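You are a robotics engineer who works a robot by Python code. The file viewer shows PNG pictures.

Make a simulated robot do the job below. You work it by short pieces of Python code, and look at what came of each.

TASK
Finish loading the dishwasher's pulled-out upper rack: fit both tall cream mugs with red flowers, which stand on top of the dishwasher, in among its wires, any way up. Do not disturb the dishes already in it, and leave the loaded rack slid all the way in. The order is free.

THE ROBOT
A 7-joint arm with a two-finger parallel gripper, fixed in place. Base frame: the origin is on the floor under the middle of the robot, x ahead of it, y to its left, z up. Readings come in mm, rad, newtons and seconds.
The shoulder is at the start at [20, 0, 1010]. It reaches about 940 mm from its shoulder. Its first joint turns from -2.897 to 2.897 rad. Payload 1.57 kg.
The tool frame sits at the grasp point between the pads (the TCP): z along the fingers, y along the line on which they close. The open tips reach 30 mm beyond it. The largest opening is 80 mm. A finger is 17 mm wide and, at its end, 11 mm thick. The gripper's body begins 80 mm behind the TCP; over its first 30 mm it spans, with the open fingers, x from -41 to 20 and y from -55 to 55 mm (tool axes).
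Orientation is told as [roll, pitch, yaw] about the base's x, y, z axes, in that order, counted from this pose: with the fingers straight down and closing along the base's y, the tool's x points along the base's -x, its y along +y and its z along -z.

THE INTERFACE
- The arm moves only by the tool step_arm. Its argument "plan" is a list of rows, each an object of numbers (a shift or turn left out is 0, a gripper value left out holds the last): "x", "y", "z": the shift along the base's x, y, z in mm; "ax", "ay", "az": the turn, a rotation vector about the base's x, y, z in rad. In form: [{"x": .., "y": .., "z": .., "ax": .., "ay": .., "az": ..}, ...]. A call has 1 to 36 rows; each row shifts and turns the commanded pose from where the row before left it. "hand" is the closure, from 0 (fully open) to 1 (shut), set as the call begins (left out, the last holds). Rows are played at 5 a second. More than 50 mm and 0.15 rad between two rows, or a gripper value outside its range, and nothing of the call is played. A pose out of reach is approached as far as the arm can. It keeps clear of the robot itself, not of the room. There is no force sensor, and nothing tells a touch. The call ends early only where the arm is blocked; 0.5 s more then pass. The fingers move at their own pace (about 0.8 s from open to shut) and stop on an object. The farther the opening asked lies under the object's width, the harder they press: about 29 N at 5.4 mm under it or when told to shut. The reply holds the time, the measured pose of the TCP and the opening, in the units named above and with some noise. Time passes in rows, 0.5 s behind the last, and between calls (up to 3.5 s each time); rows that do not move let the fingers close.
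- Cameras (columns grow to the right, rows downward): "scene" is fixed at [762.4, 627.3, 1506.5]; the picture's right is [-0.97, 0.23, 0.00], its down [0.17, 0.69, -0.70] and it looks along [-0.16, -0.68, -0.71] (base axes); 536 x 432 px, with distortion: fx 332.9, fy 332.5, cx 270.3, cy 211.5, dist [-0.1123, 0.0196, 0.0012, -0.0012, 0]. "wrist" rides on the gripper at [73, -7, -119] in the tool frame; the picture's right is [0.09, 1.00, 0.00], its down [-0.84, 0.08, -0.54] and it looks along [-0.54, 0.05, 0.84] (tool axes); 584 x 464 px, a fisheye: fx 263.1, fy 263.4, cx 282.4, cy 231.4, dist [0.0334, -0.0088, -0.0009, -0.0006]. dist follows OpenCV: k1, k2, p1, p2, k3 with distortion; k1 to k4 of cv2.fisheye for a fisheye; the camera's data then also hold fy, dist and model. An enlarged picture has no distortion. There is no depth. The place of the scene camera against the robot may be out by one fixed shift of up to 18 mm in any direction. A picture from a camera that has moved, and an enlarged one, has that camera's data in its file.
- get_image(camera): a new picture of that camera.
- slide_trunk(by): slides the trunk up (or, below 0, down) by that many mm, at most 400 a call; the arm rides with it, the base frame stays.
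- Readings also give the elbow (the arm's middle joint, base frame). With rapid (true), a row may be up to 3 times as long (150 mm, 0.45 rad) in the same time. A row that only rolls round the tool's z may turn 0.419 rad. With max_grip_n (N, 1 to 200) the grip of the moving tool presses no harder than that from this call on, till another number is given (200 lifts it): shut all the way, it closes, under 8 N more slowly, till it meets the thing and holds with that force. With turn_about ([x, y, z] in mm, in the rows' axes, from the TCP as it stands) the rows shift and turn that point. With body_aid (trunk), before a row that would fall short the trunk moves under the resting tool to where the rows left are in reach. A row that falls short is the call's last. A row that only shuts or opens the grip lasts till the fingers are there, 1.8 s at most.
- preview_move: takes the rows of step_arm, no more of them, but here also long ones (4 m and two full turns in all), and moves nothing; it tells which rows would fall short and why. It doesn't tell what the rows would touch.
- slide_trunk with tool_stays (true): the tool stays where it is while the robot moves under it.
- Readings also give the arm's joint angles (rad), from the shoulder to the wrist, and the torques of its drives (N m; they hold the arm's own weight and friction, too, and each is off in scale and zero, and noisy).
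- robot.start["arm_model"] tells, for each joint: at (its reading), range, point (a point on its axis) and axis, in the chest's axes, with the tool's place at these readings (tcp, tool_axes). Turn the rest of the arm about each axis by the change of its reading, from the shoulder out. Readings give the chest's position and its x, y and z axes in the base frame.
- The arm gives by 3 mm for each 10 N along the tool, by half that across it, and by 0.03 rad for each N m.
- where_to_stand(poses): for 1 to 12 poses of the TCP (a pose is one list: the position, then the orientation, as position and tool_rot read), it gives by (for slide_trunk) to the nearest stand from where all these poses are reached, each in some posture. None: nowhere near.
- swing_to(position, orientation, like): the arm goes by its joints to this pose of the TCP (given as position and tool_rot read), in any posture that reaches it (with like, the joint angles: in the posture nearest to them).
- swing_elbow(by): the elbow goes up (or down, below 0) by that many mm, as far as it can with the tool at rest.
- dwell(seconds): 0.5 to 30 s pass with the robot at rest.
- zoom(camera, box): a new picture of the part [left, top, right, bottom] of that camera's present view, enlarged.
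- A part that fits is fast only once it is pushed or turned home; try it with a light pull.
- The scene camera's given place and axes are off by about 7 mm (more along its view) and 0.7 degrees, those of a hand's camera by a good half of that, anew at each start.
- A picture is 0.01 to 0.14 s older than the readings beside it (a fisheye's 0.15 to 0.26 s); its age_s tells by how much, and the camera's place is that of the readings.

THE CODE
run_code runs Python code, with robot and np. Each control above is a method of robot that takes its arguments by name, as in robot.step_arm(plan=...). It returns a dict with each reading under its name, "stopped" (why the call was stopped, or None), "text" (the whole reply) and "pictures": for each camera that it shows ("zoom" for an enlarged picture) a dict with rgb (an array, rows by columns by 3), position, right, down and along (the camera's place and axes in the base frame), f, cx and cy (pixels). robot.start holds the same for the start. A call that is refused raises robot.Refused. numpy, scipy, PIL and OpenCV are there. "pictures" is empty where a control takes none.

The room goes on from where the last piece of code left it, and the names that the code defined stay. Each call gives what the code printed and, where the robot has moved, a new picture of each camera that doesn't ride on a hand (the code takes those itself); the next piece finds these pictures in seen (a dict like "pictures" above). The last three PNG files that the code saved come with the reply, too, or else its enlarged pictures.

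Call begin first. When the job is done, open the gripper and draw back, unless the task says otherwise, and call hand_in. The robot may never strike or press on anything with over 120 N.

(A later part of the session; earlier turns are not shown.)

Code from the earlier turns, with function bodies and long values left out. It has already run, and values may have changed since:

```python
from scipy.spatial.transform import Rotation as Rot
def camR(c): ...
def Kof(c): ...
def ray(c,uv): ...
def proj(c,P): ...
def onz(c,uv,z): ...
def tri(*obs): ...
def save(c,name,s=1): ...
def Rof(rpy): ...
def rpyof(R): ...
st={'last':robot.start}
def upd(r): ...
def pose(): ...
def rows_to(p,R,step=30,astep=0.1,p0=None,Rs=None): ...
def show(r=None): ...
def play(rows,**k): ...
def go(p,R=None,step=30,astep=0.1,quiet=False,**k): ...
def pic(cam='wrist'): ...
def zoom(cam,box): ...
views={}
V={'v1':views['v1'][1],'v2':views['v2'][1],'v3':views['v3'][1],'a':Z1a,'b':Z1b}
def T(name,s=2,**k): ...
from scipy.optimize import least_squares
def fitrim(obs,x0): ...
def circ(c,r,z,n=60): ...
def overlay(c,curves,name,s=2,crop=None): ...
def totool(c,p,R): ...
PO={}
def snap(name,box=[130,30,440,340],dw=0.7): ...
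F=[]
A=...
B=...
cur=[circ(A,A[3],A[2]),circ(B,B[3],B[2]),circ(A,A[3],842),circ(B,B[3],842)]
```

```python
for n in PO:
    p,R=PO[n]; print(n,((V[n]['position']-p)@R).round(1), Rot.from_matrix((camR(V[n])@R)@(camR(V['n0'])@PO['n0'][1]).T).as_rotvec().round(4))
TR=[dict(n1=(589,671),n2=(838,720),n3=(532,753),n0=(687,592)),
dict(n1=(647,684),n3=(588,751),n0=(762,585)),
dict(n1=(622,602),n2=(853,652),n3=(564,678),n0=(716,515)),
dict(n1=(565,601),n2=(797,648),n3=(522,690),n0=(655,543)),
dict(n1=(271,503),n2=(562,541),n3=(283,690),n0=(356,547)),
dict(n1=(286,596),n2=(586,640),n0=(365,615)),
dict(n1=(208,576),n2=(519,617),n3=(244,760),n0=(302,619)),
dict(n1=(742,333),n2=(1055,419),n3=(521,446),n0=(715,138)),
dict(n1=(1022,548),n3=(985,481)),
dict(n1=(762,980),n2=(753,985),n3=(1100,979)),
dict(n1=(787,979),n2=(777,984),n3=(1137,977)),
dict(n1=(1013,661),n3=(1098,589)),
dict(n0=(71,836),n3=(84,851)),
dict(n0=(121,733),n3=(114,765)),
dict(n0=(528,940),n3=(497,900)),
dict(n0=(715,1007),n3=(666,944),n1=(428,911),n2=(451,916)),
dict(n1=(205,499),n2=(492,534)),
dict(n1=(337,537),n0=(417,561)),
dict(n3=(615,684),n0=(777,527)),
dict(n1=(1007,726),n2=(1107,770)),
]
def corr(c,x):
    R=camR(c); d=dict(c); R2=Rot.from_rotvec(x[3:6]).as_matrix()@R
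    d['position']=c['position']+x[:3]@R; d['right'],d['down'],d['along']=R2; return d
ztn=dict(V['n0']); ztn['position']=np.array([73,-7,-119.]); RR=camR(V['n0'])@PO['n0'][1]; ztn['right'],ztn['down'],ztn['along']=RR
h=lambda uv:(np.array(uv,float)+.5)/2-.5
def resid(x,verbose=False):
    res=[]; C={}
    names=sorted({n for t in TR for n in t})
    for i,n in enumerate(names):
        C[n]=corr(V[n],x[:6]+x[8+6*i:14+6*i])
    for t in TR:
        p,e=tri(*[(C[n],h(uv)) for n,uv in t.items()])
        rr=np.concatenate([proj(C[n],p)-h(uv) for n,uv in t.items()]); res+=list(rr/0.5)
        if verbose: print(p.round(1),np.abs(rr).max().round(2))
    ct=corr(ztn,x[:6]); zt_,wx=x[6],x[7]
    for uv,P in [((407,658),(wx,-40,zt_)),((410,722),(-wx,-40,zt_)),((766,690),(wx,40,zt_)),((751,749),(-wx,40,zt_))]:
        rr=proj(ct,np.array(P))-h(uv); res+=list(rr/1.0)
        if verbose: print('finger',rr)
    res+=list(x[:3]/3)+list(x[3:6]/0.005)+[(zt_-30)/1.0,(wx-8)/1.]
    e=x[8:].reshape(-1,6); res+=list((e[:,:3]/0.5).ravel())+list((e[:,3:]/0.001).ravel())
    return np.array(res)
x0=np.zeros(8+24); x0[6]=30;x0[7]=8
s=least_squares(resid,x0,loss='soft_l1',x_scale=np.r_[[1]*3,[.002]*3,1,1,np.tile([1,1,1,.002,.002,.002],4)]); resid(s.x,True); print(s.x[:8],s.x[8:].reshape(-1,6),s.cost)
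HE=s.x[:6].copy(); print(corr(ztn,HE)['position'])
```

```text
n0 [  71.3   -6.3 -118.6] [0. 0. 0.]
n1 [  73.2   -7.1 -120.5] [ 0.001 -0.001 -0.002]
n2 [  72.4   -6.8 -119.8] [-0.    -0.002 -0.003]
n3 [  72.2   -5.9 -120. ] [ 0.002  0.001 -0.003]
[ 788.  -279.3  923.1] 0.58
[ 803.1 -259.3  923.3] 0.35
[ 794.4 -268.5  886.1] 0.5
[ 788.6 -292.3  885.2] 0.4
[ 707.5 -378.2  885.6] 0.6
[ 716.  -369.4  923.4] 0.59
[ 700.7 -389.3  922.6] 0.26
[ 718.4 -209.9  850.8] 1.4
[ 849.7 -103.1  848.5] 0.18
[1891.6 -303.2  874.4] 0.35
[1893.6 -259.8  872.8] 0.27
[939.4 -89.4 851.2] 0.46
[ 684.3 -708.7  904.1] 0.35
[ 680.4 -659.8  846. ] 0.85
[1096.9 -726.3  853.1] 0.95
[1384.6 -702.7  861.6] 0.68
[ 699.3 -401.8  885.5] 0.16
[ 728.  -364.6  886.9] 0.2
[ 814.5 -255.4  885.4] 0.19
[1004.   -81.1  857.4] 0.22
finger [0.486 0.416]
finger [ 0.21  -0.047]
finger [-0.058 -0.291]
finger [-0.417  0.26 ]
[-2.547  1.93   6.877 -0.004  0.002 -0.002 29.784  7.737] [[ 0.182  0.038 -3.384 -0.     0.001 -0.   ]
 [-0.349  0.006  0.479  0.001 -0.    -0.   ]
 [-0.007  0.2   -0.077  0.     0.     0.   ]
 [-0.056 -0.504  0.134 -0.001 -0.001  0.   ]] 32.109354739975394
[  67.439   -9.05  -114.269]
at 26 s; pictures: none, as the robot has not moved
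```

```python
RAW=dict(V)
for i,n in enumerate(['n0','n1','n2','n3']): V[n]=corr(RAW[n],HE+s.x[8+6*i:14+6*i])
A=fitrim({'n1':[(129,660),(140,688),(180,716),(230,731),(270,735)],'n2':[(411,720),(425,746),(470,768),(520,776),(570,770),(600,752),(612,725)],'n0':[(256,704),(263,727),(400,778),(430,767),(452,735)]},[747,-423,930,37])
B=fitrim({'n1':[(504,757),(520,780),(555,794),(595,799),(640,793),(665,780),(675,761)],'n3':[(495,823),(510,843),(540,853),(575,857),(615,853),(640,843),(652,826)],'n0':[(626,708),(637,738),(670,760),(710,767),(745,765),(834,695)],'n2':[(723,808),(735,826),(760,835),(780,837)]},[840,-325,930,37])
cur=[circ(A,A[3],A[2]),circ(B,B[3],B[2]),circ(A,A[3],856),circ(B,B[3],856)]
overlay(V['n1'],cur,'a.png',3,(150,600,1100,1250))
def snap(name,box=[130,30,440,340],dw=0.8):
    upd(robot.dwell(seconds=dw)); w=pic(); z=zoom('wrist',box); RAW[name]=z; views[name]=(corr(w,HE),corr(z,HE)); V[name]=views[name][1]; PO[name]=pose(); return views[name]
def zm(name,box):
    z=zoom('wrist',box); RAW[name]=z; V[name]=corr(z,HE); PO[name]=pose(); return V[name]
go([700,120,1000],[0,-0.3,0])
go([760,120,800],[0,-0.3,0]); snap('r1')
go([740,220,800],[0,-0.25,0]); snap('r2')
save(V['r1'],'b.png',2); save(V['r2'],'c.png',2)
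```

```text
[ 734.5 -400.7  947.6   36.7] [-1.2  0.2  1.8 -0.7 -3.1 -0.4  0.4  0.9  1.3  0.3 -1.3  1.  -0.4  0.5  0.1 -0.6  1.2]
[ 823.2 -289.9  947.9   36.8] [ 0.  -0.5 -0.6 -0.1 -0.4 -0.6  0.7 -0.5  0.   0.9  1.3 -0.7 -1.7  1.6 -0.5 -0.6 -0.2 -0.3  0.1 -0.1  1.  -0.   0.8  0.3]
t 28.2 pos [699.8, 120.9, 999.3] rot [-0.01, -0.297, 0.005] w 79.8 stop None 
  q [-0.265, 0.77, -0.136, 0.995, 0.037, 1.091, 0.166] tq [0.2, -20.5, -1.14, -6.61, 0.05, -0.46, -0.12] elb [288.2, 66.8, 1240.9]
t 30.1 pos [763.9, 118.5, 797.8] rot [0.007, -0.304, -0.002] w 79.8 stop None 
  q [-0.211, 1.194, -0.105, 0.761, 0.061, 0.89, 0.157] tq [-0.63, -23.5, -1.22, -6.7, -0.02, -0.51, -0.03] elb [362.0, 71.5, 1109.6]
t 32.1 pos [739.4, 221.6, 799.5] rot [-0.004, -0.248, -0.002] w 79.8 stop None 
  q [-0.36, 1.269, -0.127, 0.59, 0.044, 1.051, 0.319] tq [-0.2, -24.36, -0.79, -6.4, 0.06, -0.45, -0.11] elb [355.4, 122.3, 1080.0]
at 33 s; pictures: scene, a.png, b.png, c.png
```

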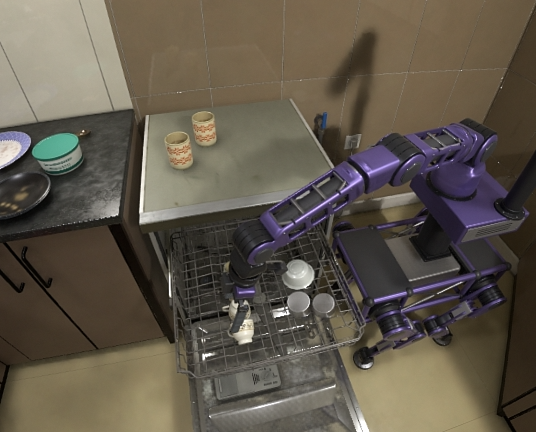

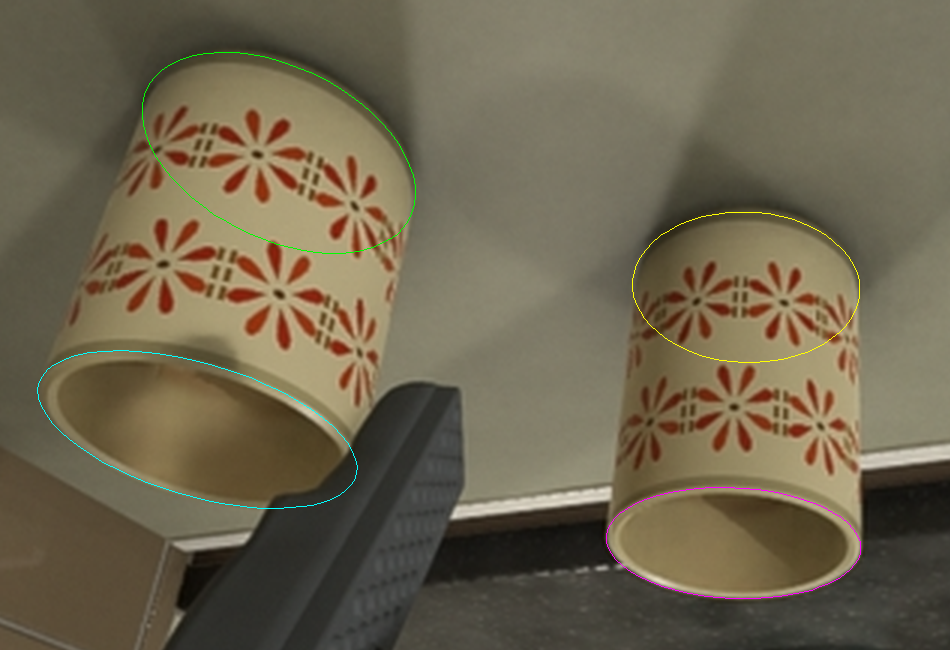

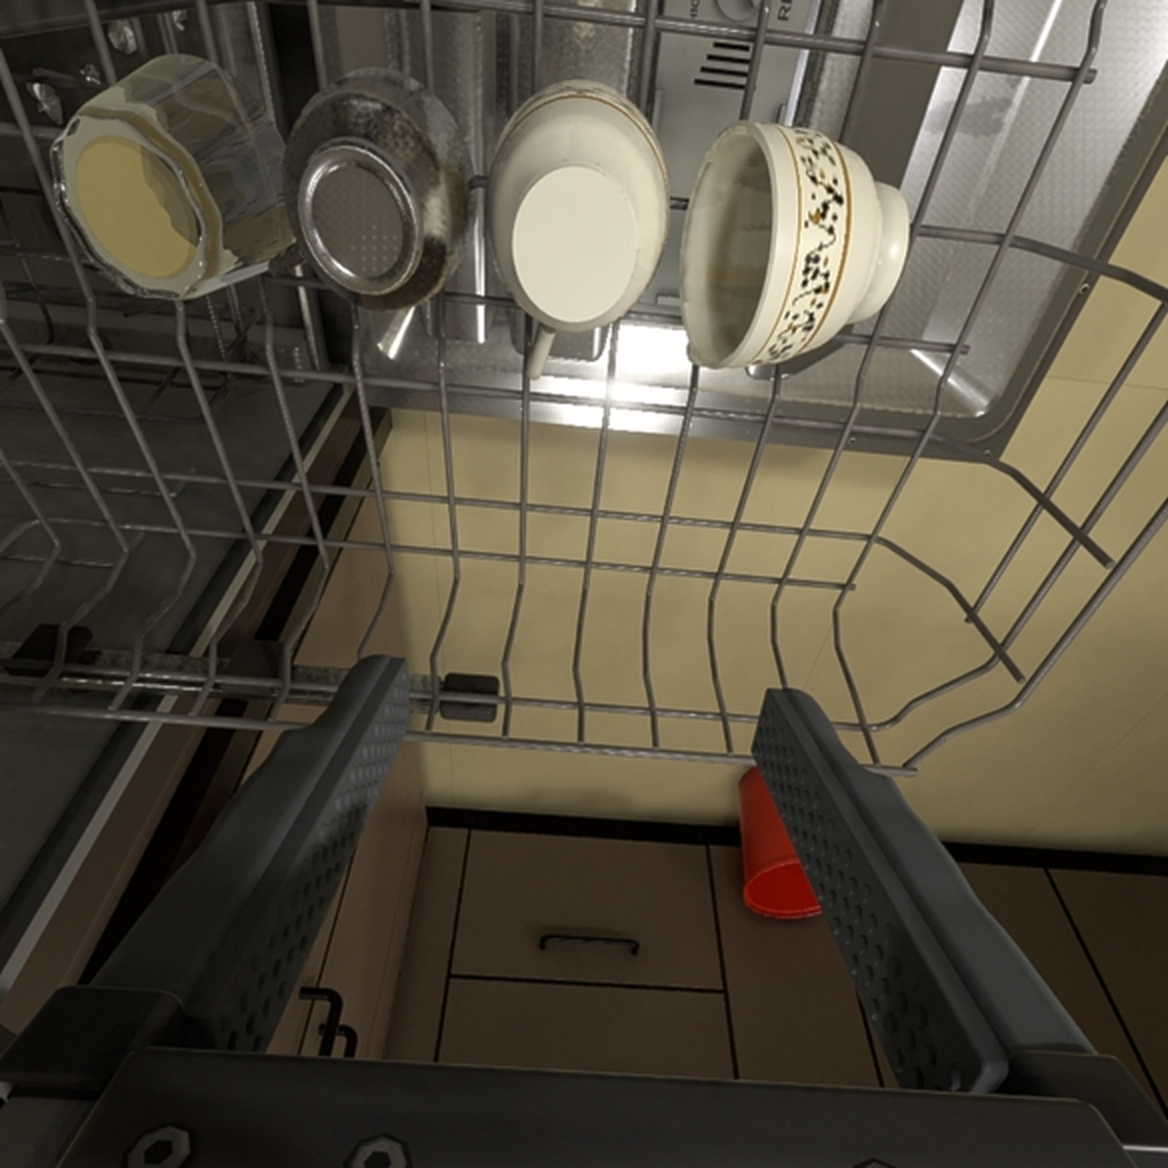

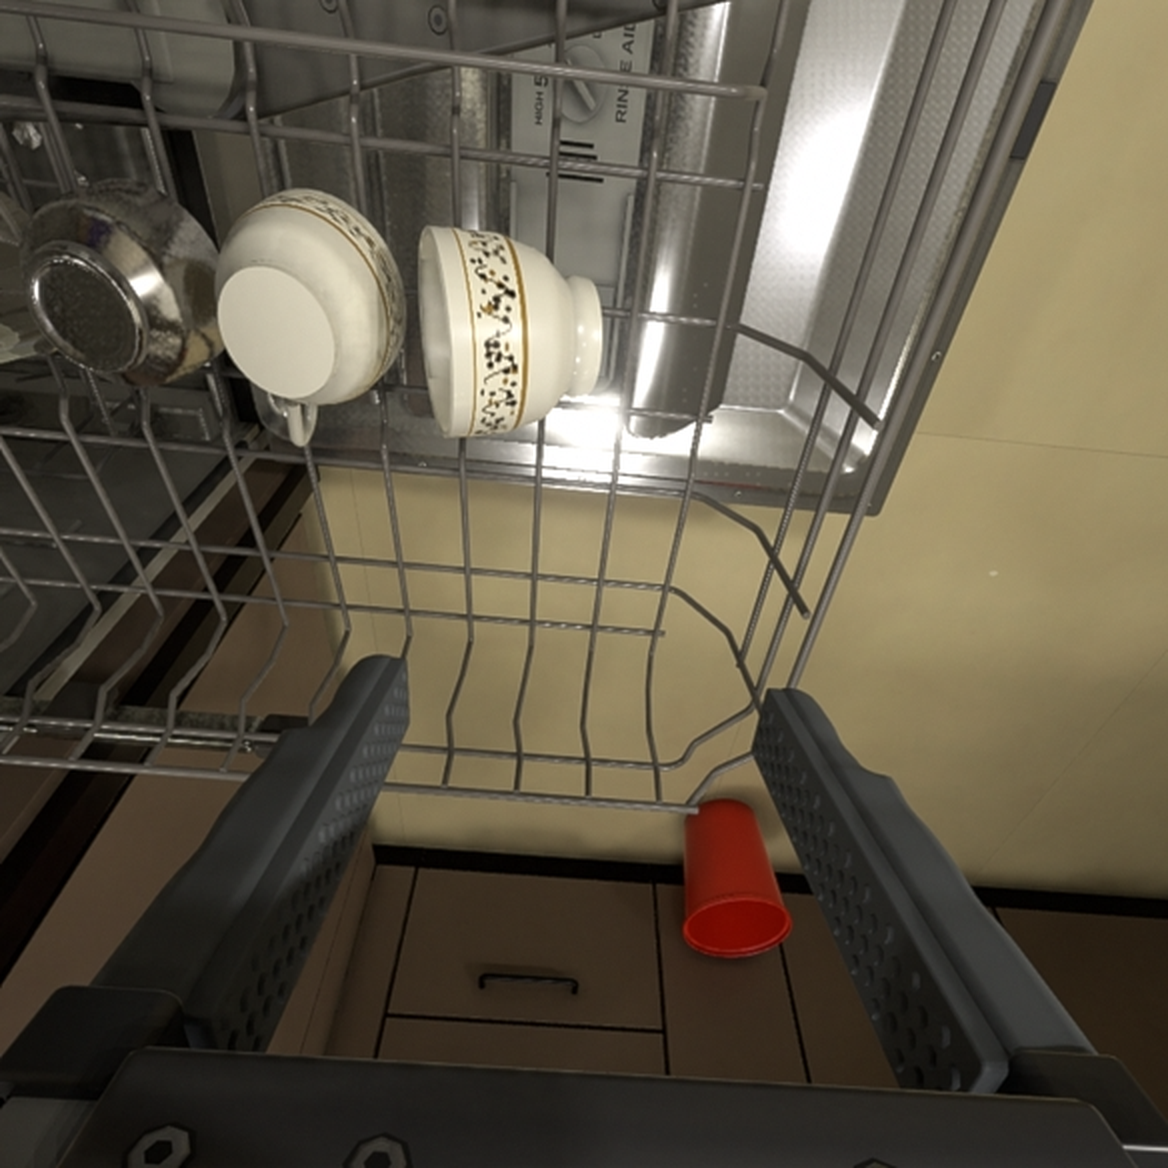

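```python
L3=dict(r1=[(929,431),(850,423),(769,414),(690,407),(607,398),(525,393),(443,385),(361,379)],r2=[(690,494),(615,487),(539,480),(464,473),(386,465),(310,459),(232,452),(155,445)])
L2=dict(r1=[(874,539),(805,533),(735,526),(665,520),(595,513),(523,507),(451,501),(379,494),(306,488),(235,482)],r2=[(667,588),(601,582),(535,577),(468,571),(402,565),(334,560),(267,555),(198,549),(130,543),(60,537)])
L1=dict(r1=[(848,586),(785,580),(719,575),(654,570),(589,565),(522,559),(455,554),(388,547),(321,542),(254,537)],r2=[(656,632),(594,628),(532,622),(470,617),(407,611),(343,606),(281,602),(217,596),(152,591),(88,586)])
G={}
for nm,L in [('L3',L3),('L2',L2),('L1',L1)]:
    G[nm]=np.array([T(nm+' c%d'%i,r1=a,r2=b) for i,(a,b) in enumerate(zip(L['r1'],L['r2']))])
T('bend c3 hump',r1=(694,388),r2=(462,450)); T('bend c0 hump',r1=(936,412),r2=(695,466));T('L4 end',r1=(968,350),r2=(712,420))
T('wall bend c3',r1=(648,598),r2=(470,641)); T('wall bend2 c3',r1=(646,672),r2=(448,718)); T('rim c3',r1=(656,748),r2=(446,785))
T('cup handle',r1=(535,375),r2=(299,443)); T('cup top',r1=(574,244),r2=(276,333)); T('lying cup far',r1=(722,367),r2=(455,437))
go([720,330,790],[-0.5,-0.2,0]); snap('r3')
save(V['r3'],'a.png',2); save(views['r3'][0],'b.png',2)
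```

```text
L3 c0 [784.  274.3 559.3] [1.1 1.1]
L3 c1 [783.8 237.7 559.6] [1.2 1.2]
L3 c2 [784.  201.  558.8] [1.4 1.4]
L3 c3 [783.9 165.2 559.7] [1.2 1.2]
L3 c4 [783.8 128.3 559.3] [1.3 1.3]
L3 c5 [785.2  92.2 558. ] [0.9 0.9]
L3 c6 [784.7  56.6 559.7] [1. 1.]
L3 c7 [785.3  21.2 559.5] [0.6 0.6]
L2 c0 [838.4 273.6 554.7] [0.3 0.3]
L2 c1 [838.6 237.4 554.4] [0.1 0.1]
L2 c2 [839.6 201.4 552.6] [0.5 0.5]
L2 c3 [839.7 165.1 552.8] [0.4 0.4]
L2 c4 [840.4 129.3 551.1] [0.5 0.5]
L2 c5 [841.3  92.5 550.2] [0.7 0.7]
L2 c6 [843.1  55.6 547.6] [0.8 0.8]
L2 c7 [842.5  19.5 548.7] [0.9 0.9]
L2 c8 [844.2 -18.  545.9] [0.8 0.8]
L2 c9 [841.8 -51.1 550.7] [0.6 0.6]
L1 c0 [869.3 273.2 550.4] [0.4 0.4]
L1 c1 [868.  236.8 552.9] [0.8 0.8]
L1 c2 [869.8 201.  550.1] [0.5 0.5]
L1 c3 [870.6 165.1 549.3] [0.4 0.4]
L1 c4 [870.  129.3 550.1] [0. 0.]
L1 c5 [870.5  92.8 549.6] [0.2 0.2]
L1 c6 [873.6  56.  545.7] [0.4 0.4]
L1 c7 [873.5  19.7 545.1] [0.5 0.5]
L1 c8 [872.7 -15.7 547. ] [0.4 0.4]
L1 c9 [873.2 -51.3 546.9] [0.3 0.3]
bend c3 hump [774.5 164.9 560.7] [0.1 0.1]
bend c0 hump [775.2 275.3 554.3] [1.2 1.2]
L4 end [753.3 278.8 551.3] [0.7 0.7]
wall bend c3 [887.9 164.8 549.1] [0.2 0.2]
wall bend2 c3 [890.  160.8 614.5] [1.7 1.7]
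rim c3 [900.1 165.4 655.9] [0.3 0.3]
cup handle [769.2  97.2 582.1] [0.7 0.7]
cup top [719.1 109.2 616.9] [0.7 0.7]
lying cup far [754.4 167.4 598.6] [0.7 0.7]
t 33.7 pos [733.5, 246.9, 797.8] rot [-0.106, -0.24, 0.002] w 79.8 stop None 
  q [-0.41, 1.426, -0.183, 0.255, -0.01, 1.283, 0.412] tq [0.09, -24.18, -0.93, -6.81, -0.13, -0.4, -0.07] elb [354.5, 135.5, 1015.7]
at 35 s; pictures: scene, a.png, b.png
```

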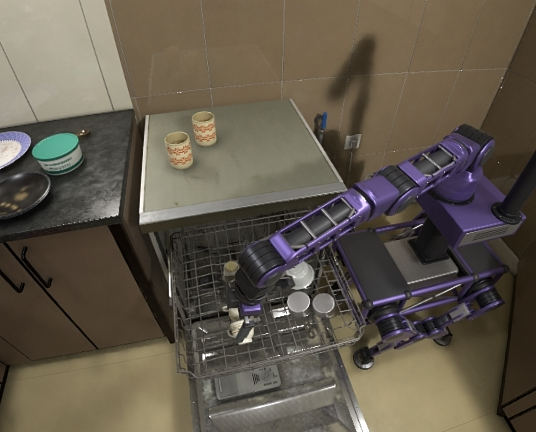

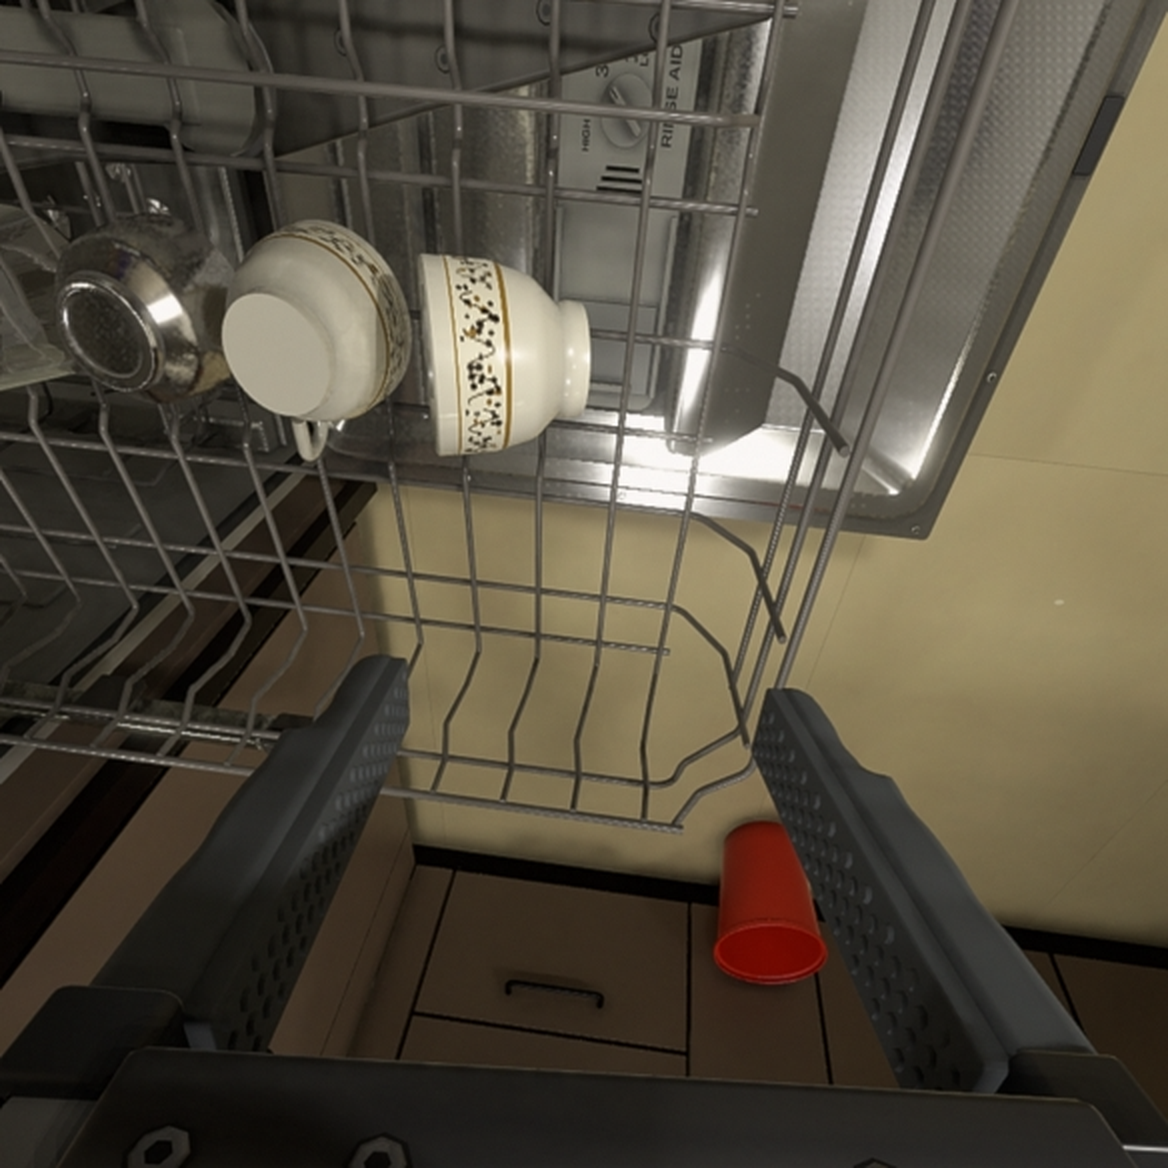

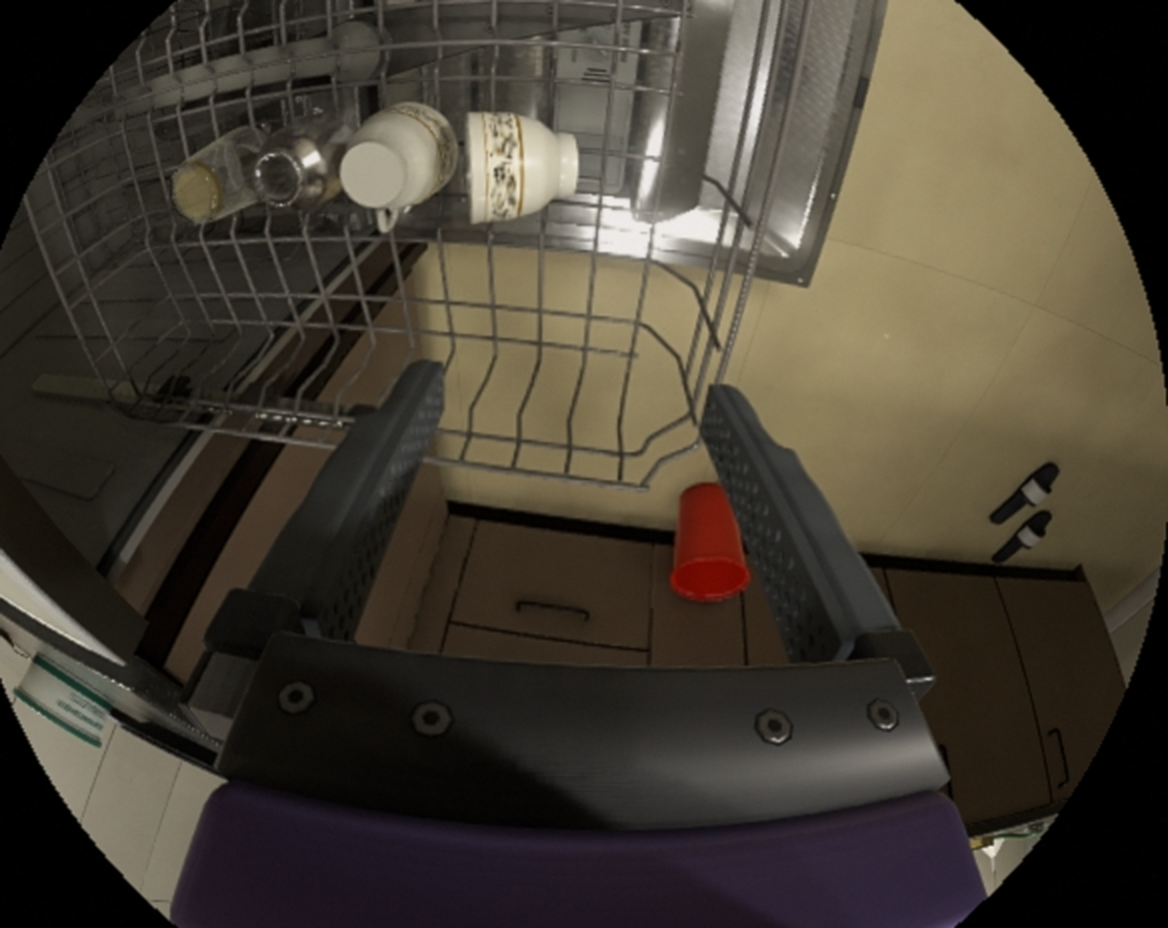

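```python
print(st['last']['chest position'],st['last']['trunk travel left (down, up)'])
def settle(t=0.6): return upd(robot.dwell(seconds=t))
def fine(p,R,step=20,astep=0.08,n=2,tol=0.7,**k):
    if np.ndim(R)==1: R=Rof(R)
    go(p,R,step,astep,quiet=True,**k); settle()
    for i in range(n):
        q,Q=pose(); e=np.linalg.norm(q-p); a=np.linalg.norm(Rot.from_matrix(R@Q.T).as_rotvec())
        if e<tol and a<0.005: break
        if e>8: print('far off',e); break
        go(p,R,quiet=True); settle()
    show()
TH=np.radians(38); PIT=-(np.pi/2-TH)
RB=Rof([0,PIT,-0.345]); GB=np.array([823.2,-289.9,930]); 
go([680,150,900],[0,-0.4,0]); go([660,100,1040],[0,-0.6,0]); settle()
pre=GB-RB[:,2]*(12+100)
go([680,-200,1040],RB); settle()
fine(pre,RB); snap('g1')
cur=[circ(B,B[3],B[2]),circ(B,B[3],856),[GB,GB-[0,0,80]]]
overlay(V['g1'],cur,'a.png',2)
```

```text
[-0.2, 0.8, 993.4] [-15.0, 100.0]
t 36.3 pos [681.8, 151.5, 901.2] rot [-0.003, -0.403, -0.002] w 79.8 stop None 
  q [-0.354, 0.742, -0.152, 1.328, -0.009, 0.689, 0.272] tq [-0.75, -19.44, -1.56, -6.77, -0.09, -0.45, -0.02] elb [274.2, 86.6, 1241.5]
t 37.7 pos [658.9, 97.9, 1039.5] rot [0.005, -0.595, -0.004] w 79.8 stop None 
  q [-0.314, 0.431, -0.173, 1.517, -0.044, 0.611, 0.209] tq [-0.3, -16.28, -1.17, -7.33, -0.09, -0.62, -0.07] elb [194.2, 50.0, 1320.1]
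t 40.7 pos [680.0, -197.5, 1042.3] rot [-0.003, -0.913, -0.345] w 79.8 stop None 
  q [0.14, 0.449, -0.175, 1.628, 0.051, 0.159, 0.038] tq [-0.17, -15.8, -1.55, -6.93, -0.09, -1.05, -0.05] elb [204.3, -31.0, 1317.6]
t 46.0 pos [740.4, -261.3, 998.3] rot [0.006, -0.906, -0.351] w 79.8 stop None 
  q [0.335, 0.698, -0.023, 1.328, 0.072, 0.211, -0.059] tq [-0.12, -19.79, -0.61, -7.19, 0.02, -0.93, -0.07] elb [265.4, -88.4, 1262.6]
at 47 s; pictures: scene, a.png
```

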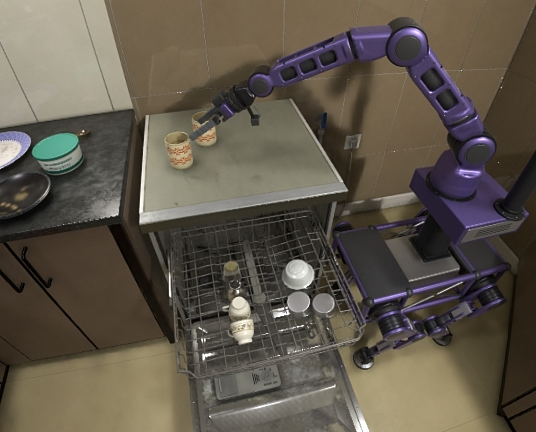

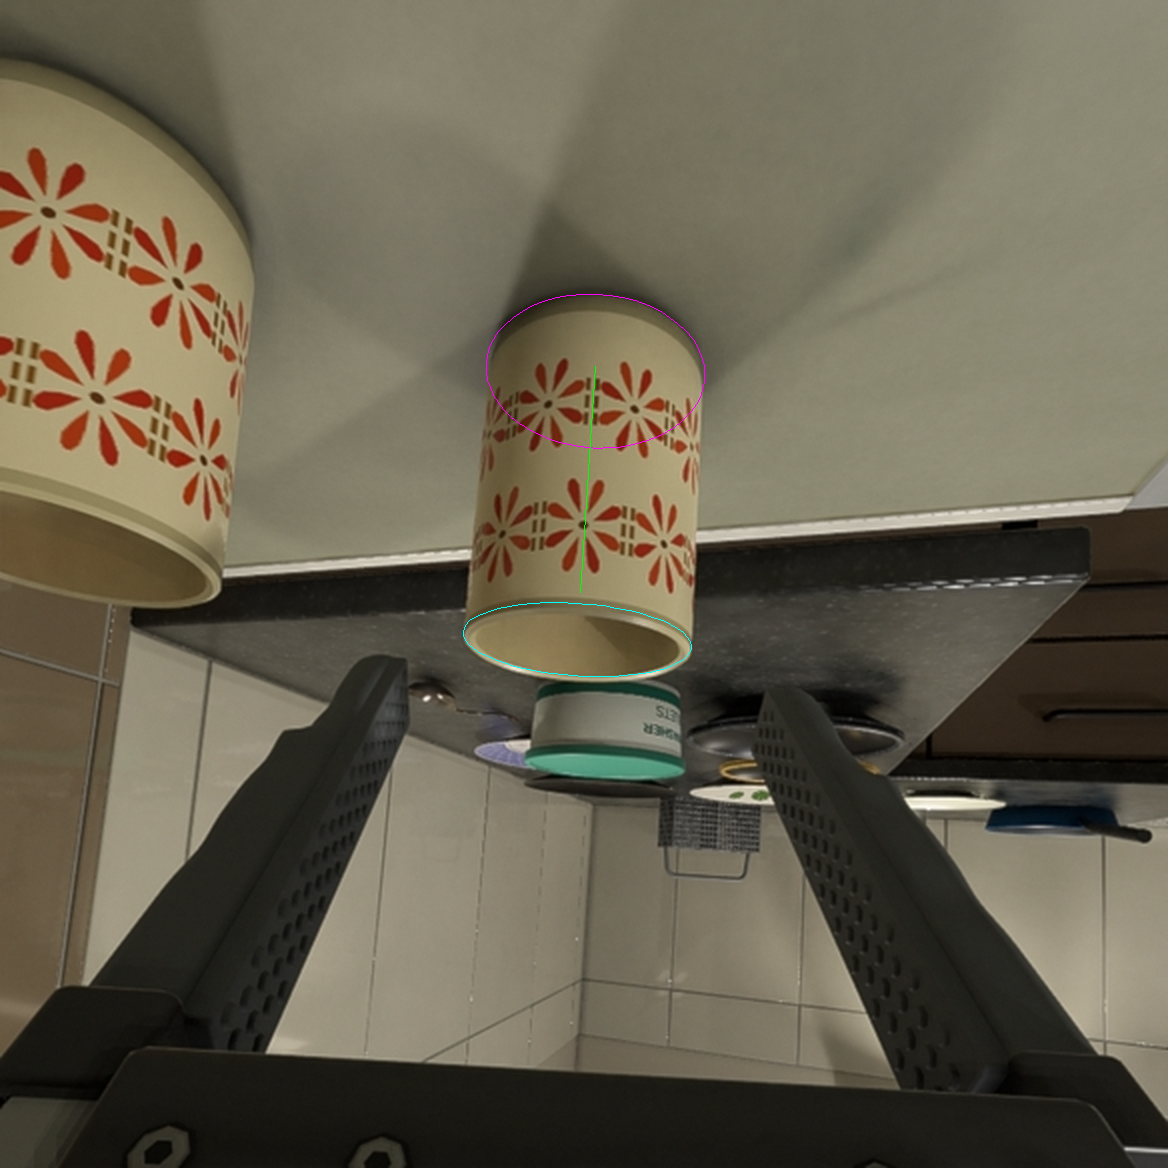

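```python
fine(GB-RB[:,2]*(12+50),RB,n=1); snap('g2')
p,R=pose(); print('mug in tool',(GB-p)@R)
tips=[[p+R@[7.7,-40,30],p+R@[-7.7,-40,30]],[p+R@[7.7,40,30],p+R@[-7.7,40,30]]]
overlay(V['g2'],cur+tips,'a.png',2)
```

```text
t 49.5 pos [776.6, -274.9, 967.2] rot [-0.009, -0.904, -0.342] w 79.8 stop None 
  q [0.328, 0.853, -0.033, 1.141, 0.068, 0.243, -0.054] tq [-0.33, -21.77, -0.86, -7.18, 0.06, -0.97, -0.09] elb [300.8, -93.8, 1216.8]
mug in tool [-1.051  2.015 61.307]
at 50 s; pictures: scene, a.png
```

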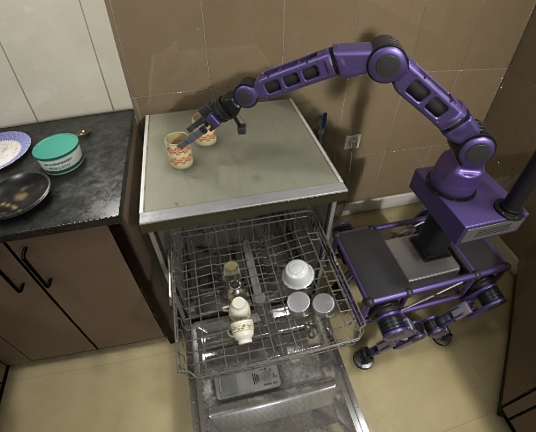

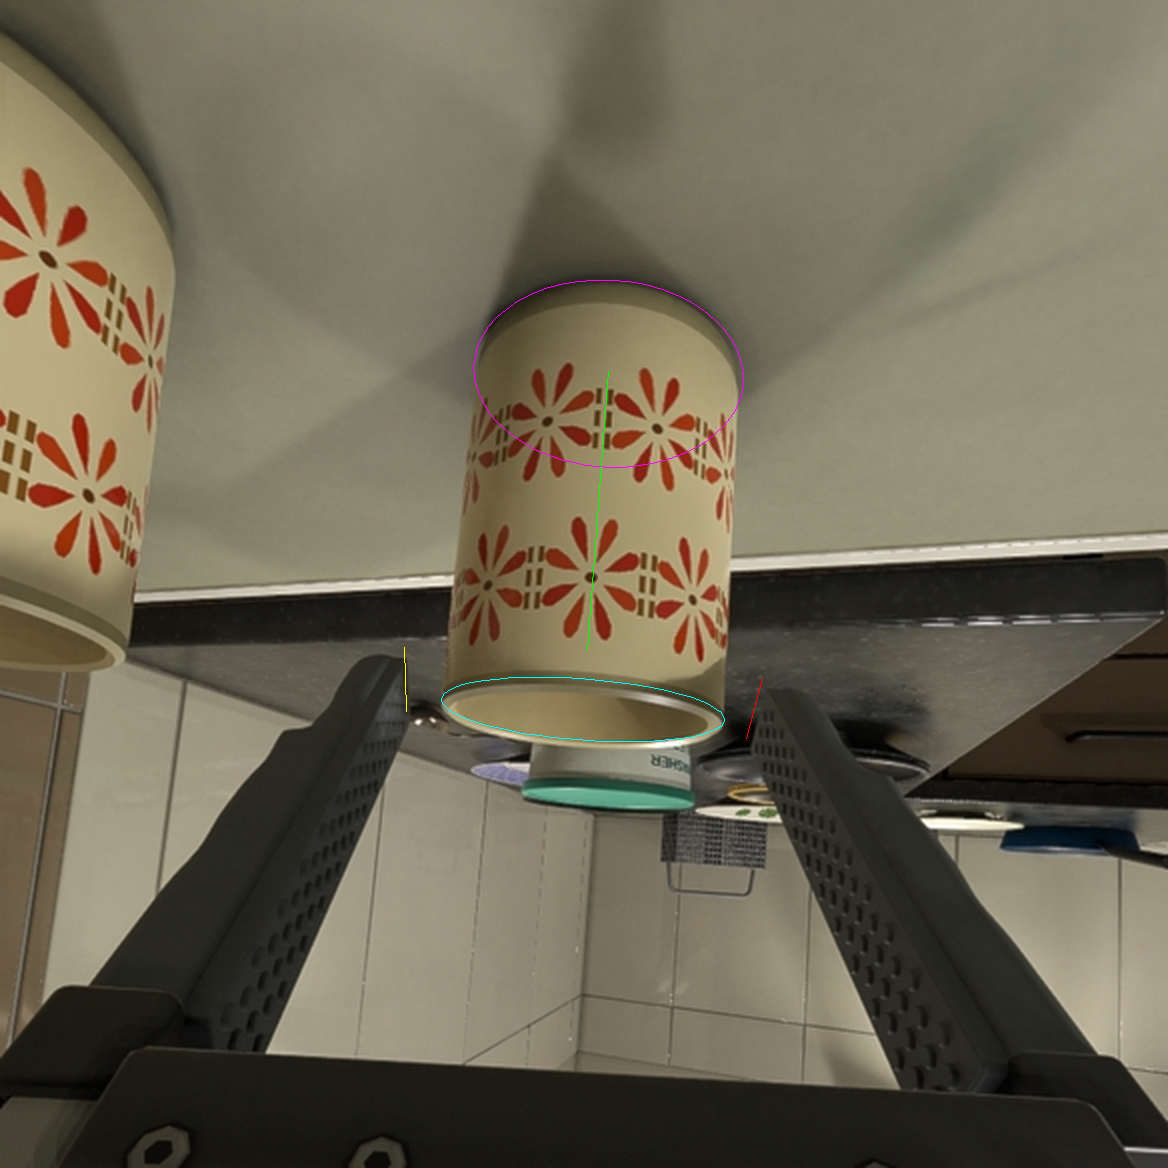

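```python
CT=corr(ztn,HE)
def cpose(c=None):
    if c is None: c=corr(pic(),HE)
    R=camR(c).T@camR(CT); return c['position']-R@CT['position'],R
def cgo(p,R,step=10,astep=0.05,dw=0.6,**k):
    if np.ndim(R)==1: R=Rof(R)
    q,Q=cpose(); r=play(rows_to(p,R,step,astep,q,Q),**k); settle(dw)
    q,Q=cpose(); print('cam-pose',q.round(1),rpyof(Q).round(3),'err',(q-p).round(1),'w',st['last']['grip_width'],'tq',st['last']['joint torques']); return r
def tipcurves(w=80):
    p,R=cpose(); return [[p+R@[7.7,s*w/2,30],p+R@[-7.7,s*w/2,30]] for s in (-1,1)]
p,R=cpose(); print(p,rpyof(R),'mug in tool',(GB-p)@R)
cgo(GB-RB[:,2]*(12+48),RB)
cgo(GB-RB[:,2]*(12+25),RB,step=6)
snap('g3'); p,R=cpose(); print('mug in tool',(GB-p)@R)
overlay(V['g3'],cur+tipcurves(),'a.png',2)
```

```text
[ 777.281 -274.163  969.309] [-0.007 -0.907 -0.34 ] mug in tool [ 1.037  0.877 62.447]
cam-pose [ 780.1 -274.4  966.2] [-0.004 -0.906 -0.343] err [ 1.4 -0.5 -0.8] w 79.8 tq [-0.37, -21.92, -0.83, -7.12, 0.03, -0.97, -0.08]
cam-pose [ 794.7 -279.6  950.6] [ 0.005 -0.907 -0.348] err [-1.   0.5 -2.1] w 79.8 tq [-0.2, -22.68, -0.66, -7.34, 0.04, -0.96, -0.07]
mug in tool [-2.386 -0.167 36.549]
at 54 s; pictures: scene, a.png
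```

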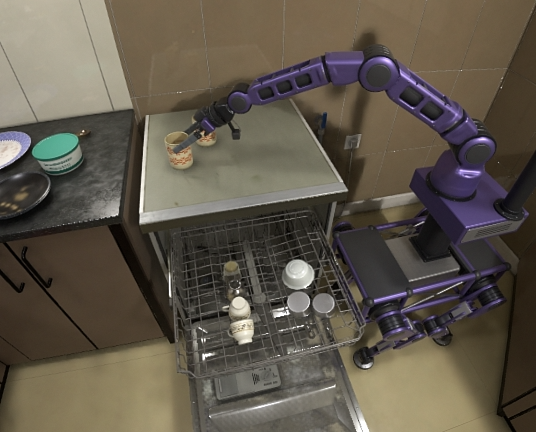

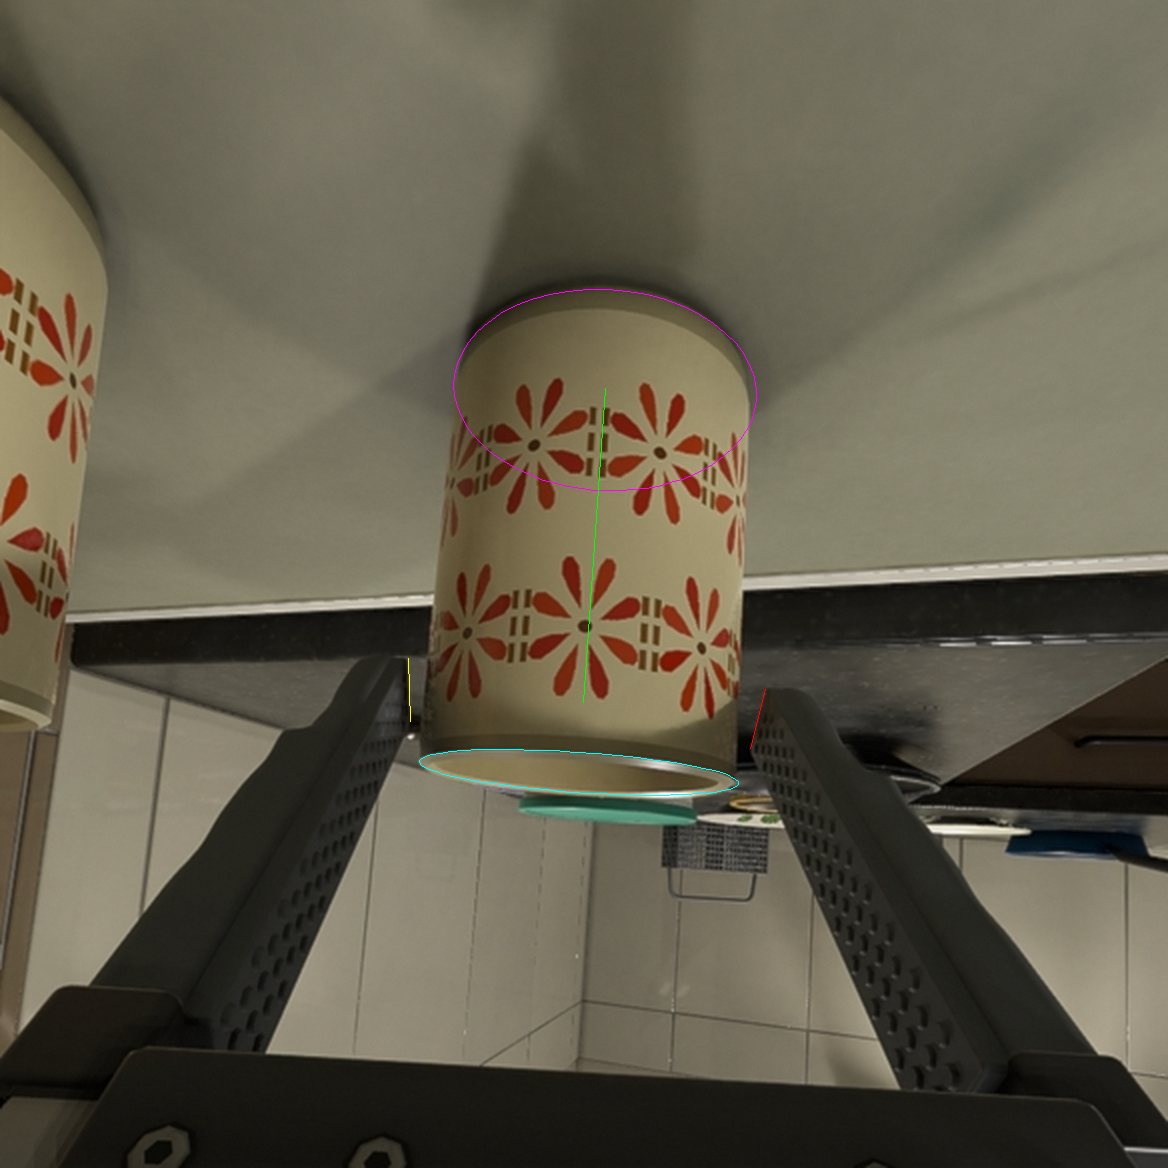

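```python
p,R=cpose()
play(rows_to(p+R[:,2]*25,R,5,0.05,p,R)); settle()
snap('g4'); p,R=cpose(); print('mug in tool',(GB-p)@R)
overlay(V['g4'],cur+tipcurves(),'a.png',2)
r=upd(robot.step_arm(plan=[{}]*6,hand=1.0,max_grip_n=30)); show(r)
snap('g5'); overlay(V['g5'],cur,'b.png',2)
pG,RG=cpose(); print(pG,rpyof(RG))
```

```text
mug in tool [-0.54  -0.187 11.512]
t 58.4 pos [813.5, -286.7, 935.5] rot [0.001, -0.908, -0.346] w 72.7 stop None 
  q [0.333, 1.028, -0.033, 0.902, 0.072, 0.304, -0.047] tq [-0.48, -23.38, -0.74, -7.42, 0.04, -0.97, -0.09] elb [326.3, -106.7, 1163.5]
[ 814.495 -286.483  936.66 ] [ 0.002 -0.908 -0.345]
at 59 s; pictures: scene, a.png, b.png
```

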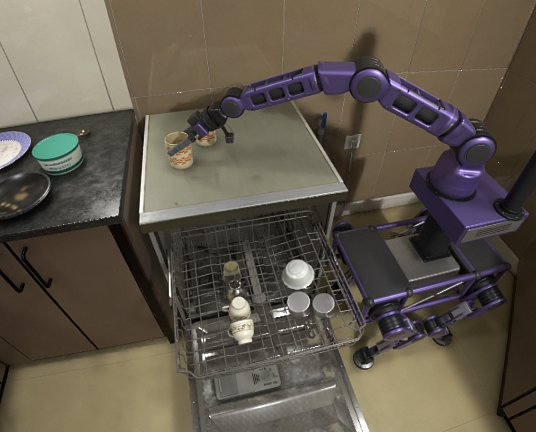

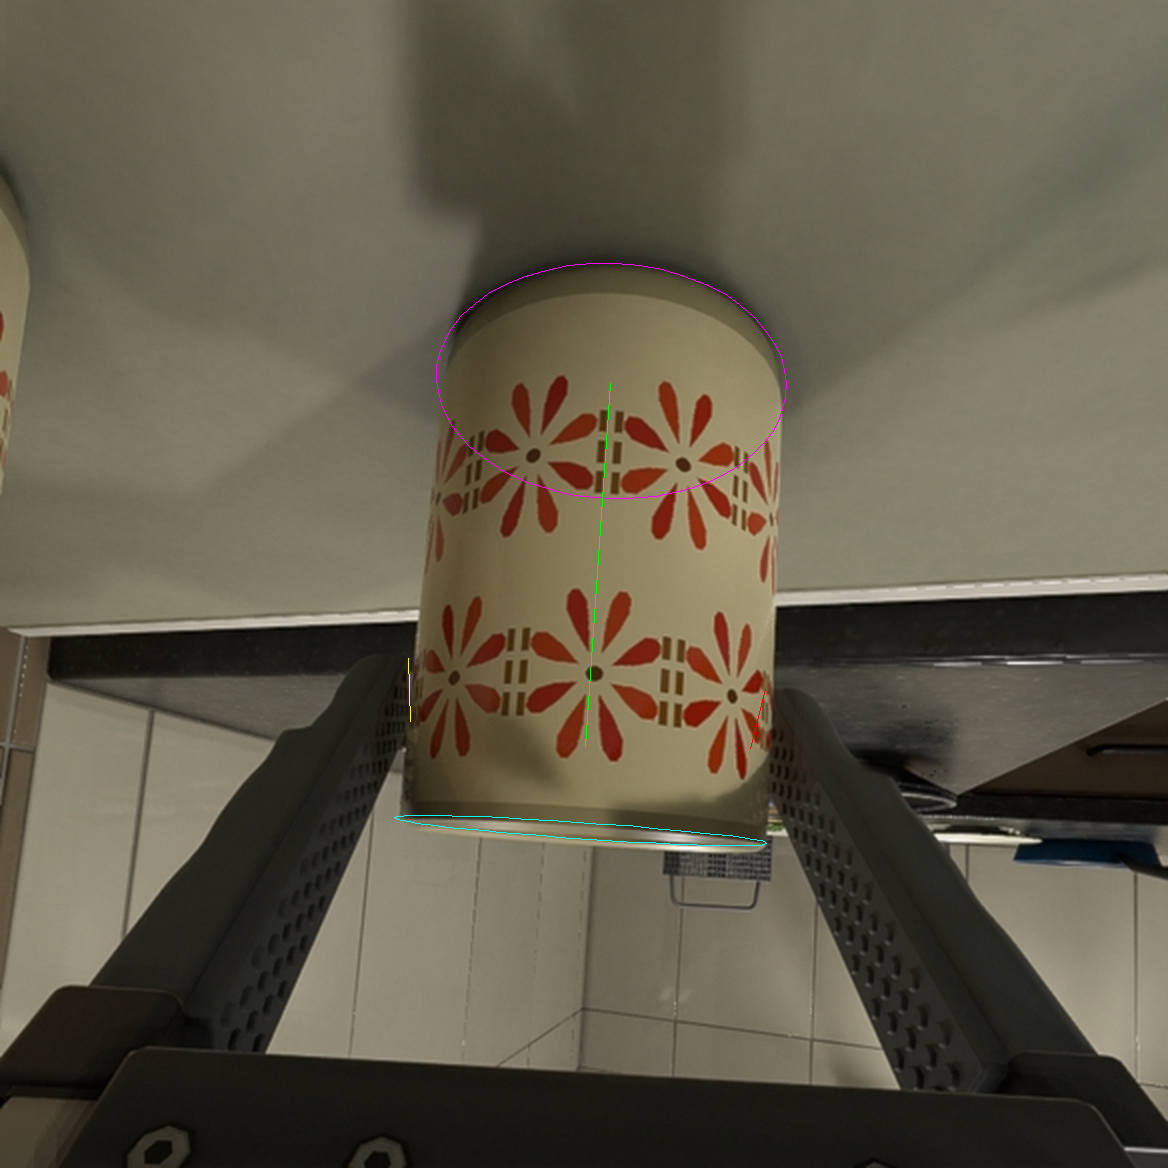

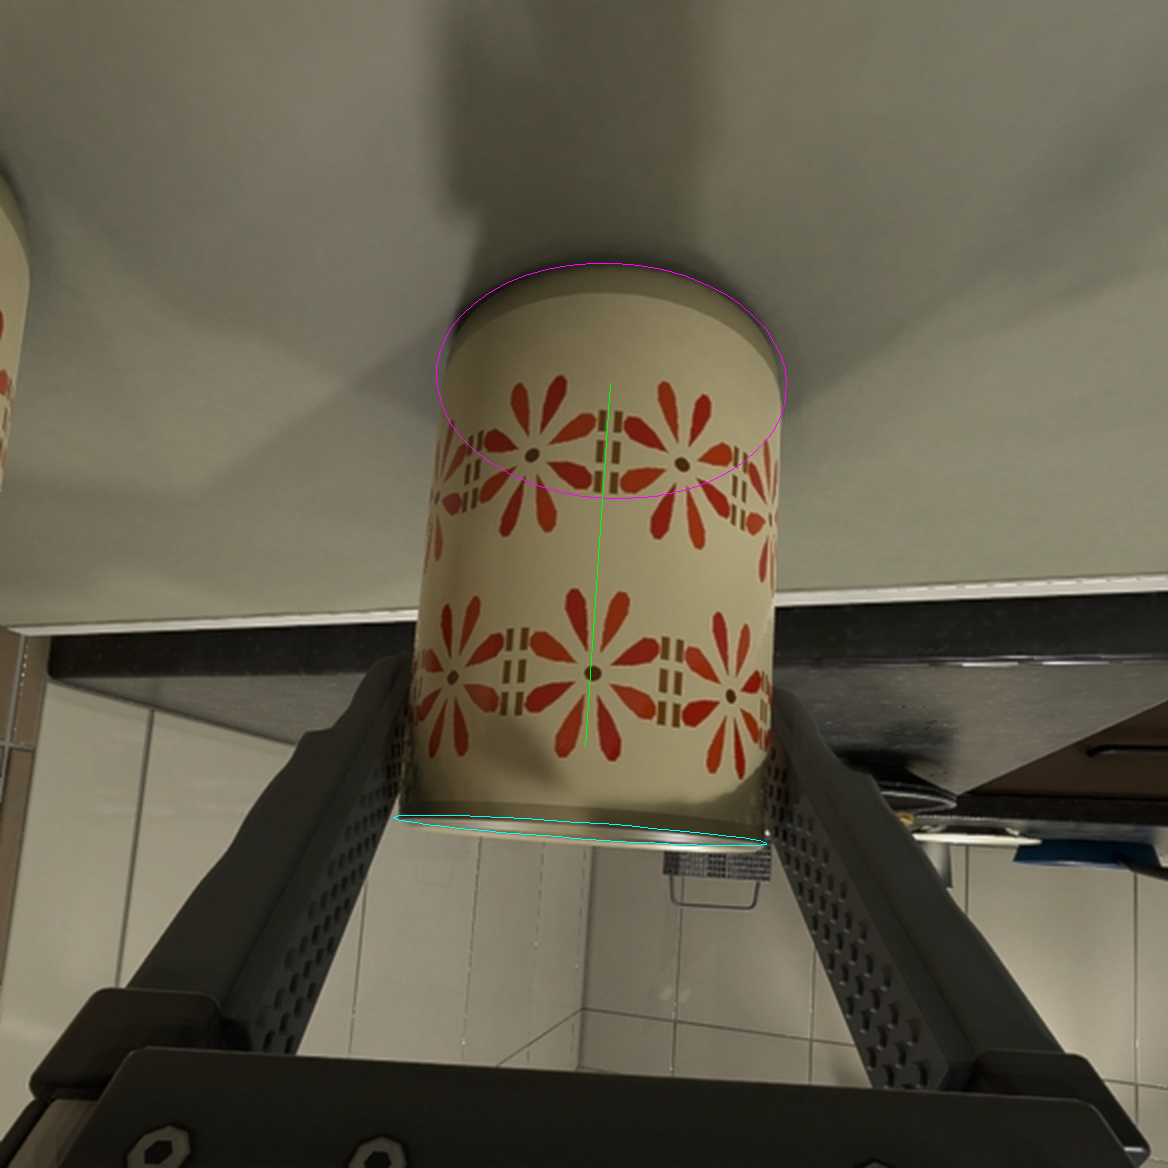

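```python
baseT=(np.array([B[0],B[1],850.])-pG)@RG; MT=RG.T.copy()  # mug frame in tool
def mugcurves(p=None,R=None):
    if p is None: p,R=cpose()
    o=p+R@baseT; M=R@MT
    return [o+circ((0,0),36.8,98)@M.T,o+circ((0,0),36.8,6)@M.T,o+circ((0,0),32,0)@M.T]
play(rows_to(pG+[-8,3,60],RG,8,0.05,pG,RG)); snap('g6'); show()
overlay(V['g6'],mugcurves(),'a.png',2)
z=zoom('scene',[150,70,270,180]); save(z,'b.png',2)
```

```text
t 62.2 pos [807.6, -283.6, 995.0] rot [0.001, -0.908, -0.346] w 72.7 stop None 
  q [0.328, 0.942, -0.042, 0.892, 0.068, 0.401, -0.04] tq [-0.3, -24.52, -0.75, -8.61, 0.02, -1.38, -0.07] elb [319.2, -100.2, 1190.8]
at 62 s; pictures: scene, a.png, b.png
```

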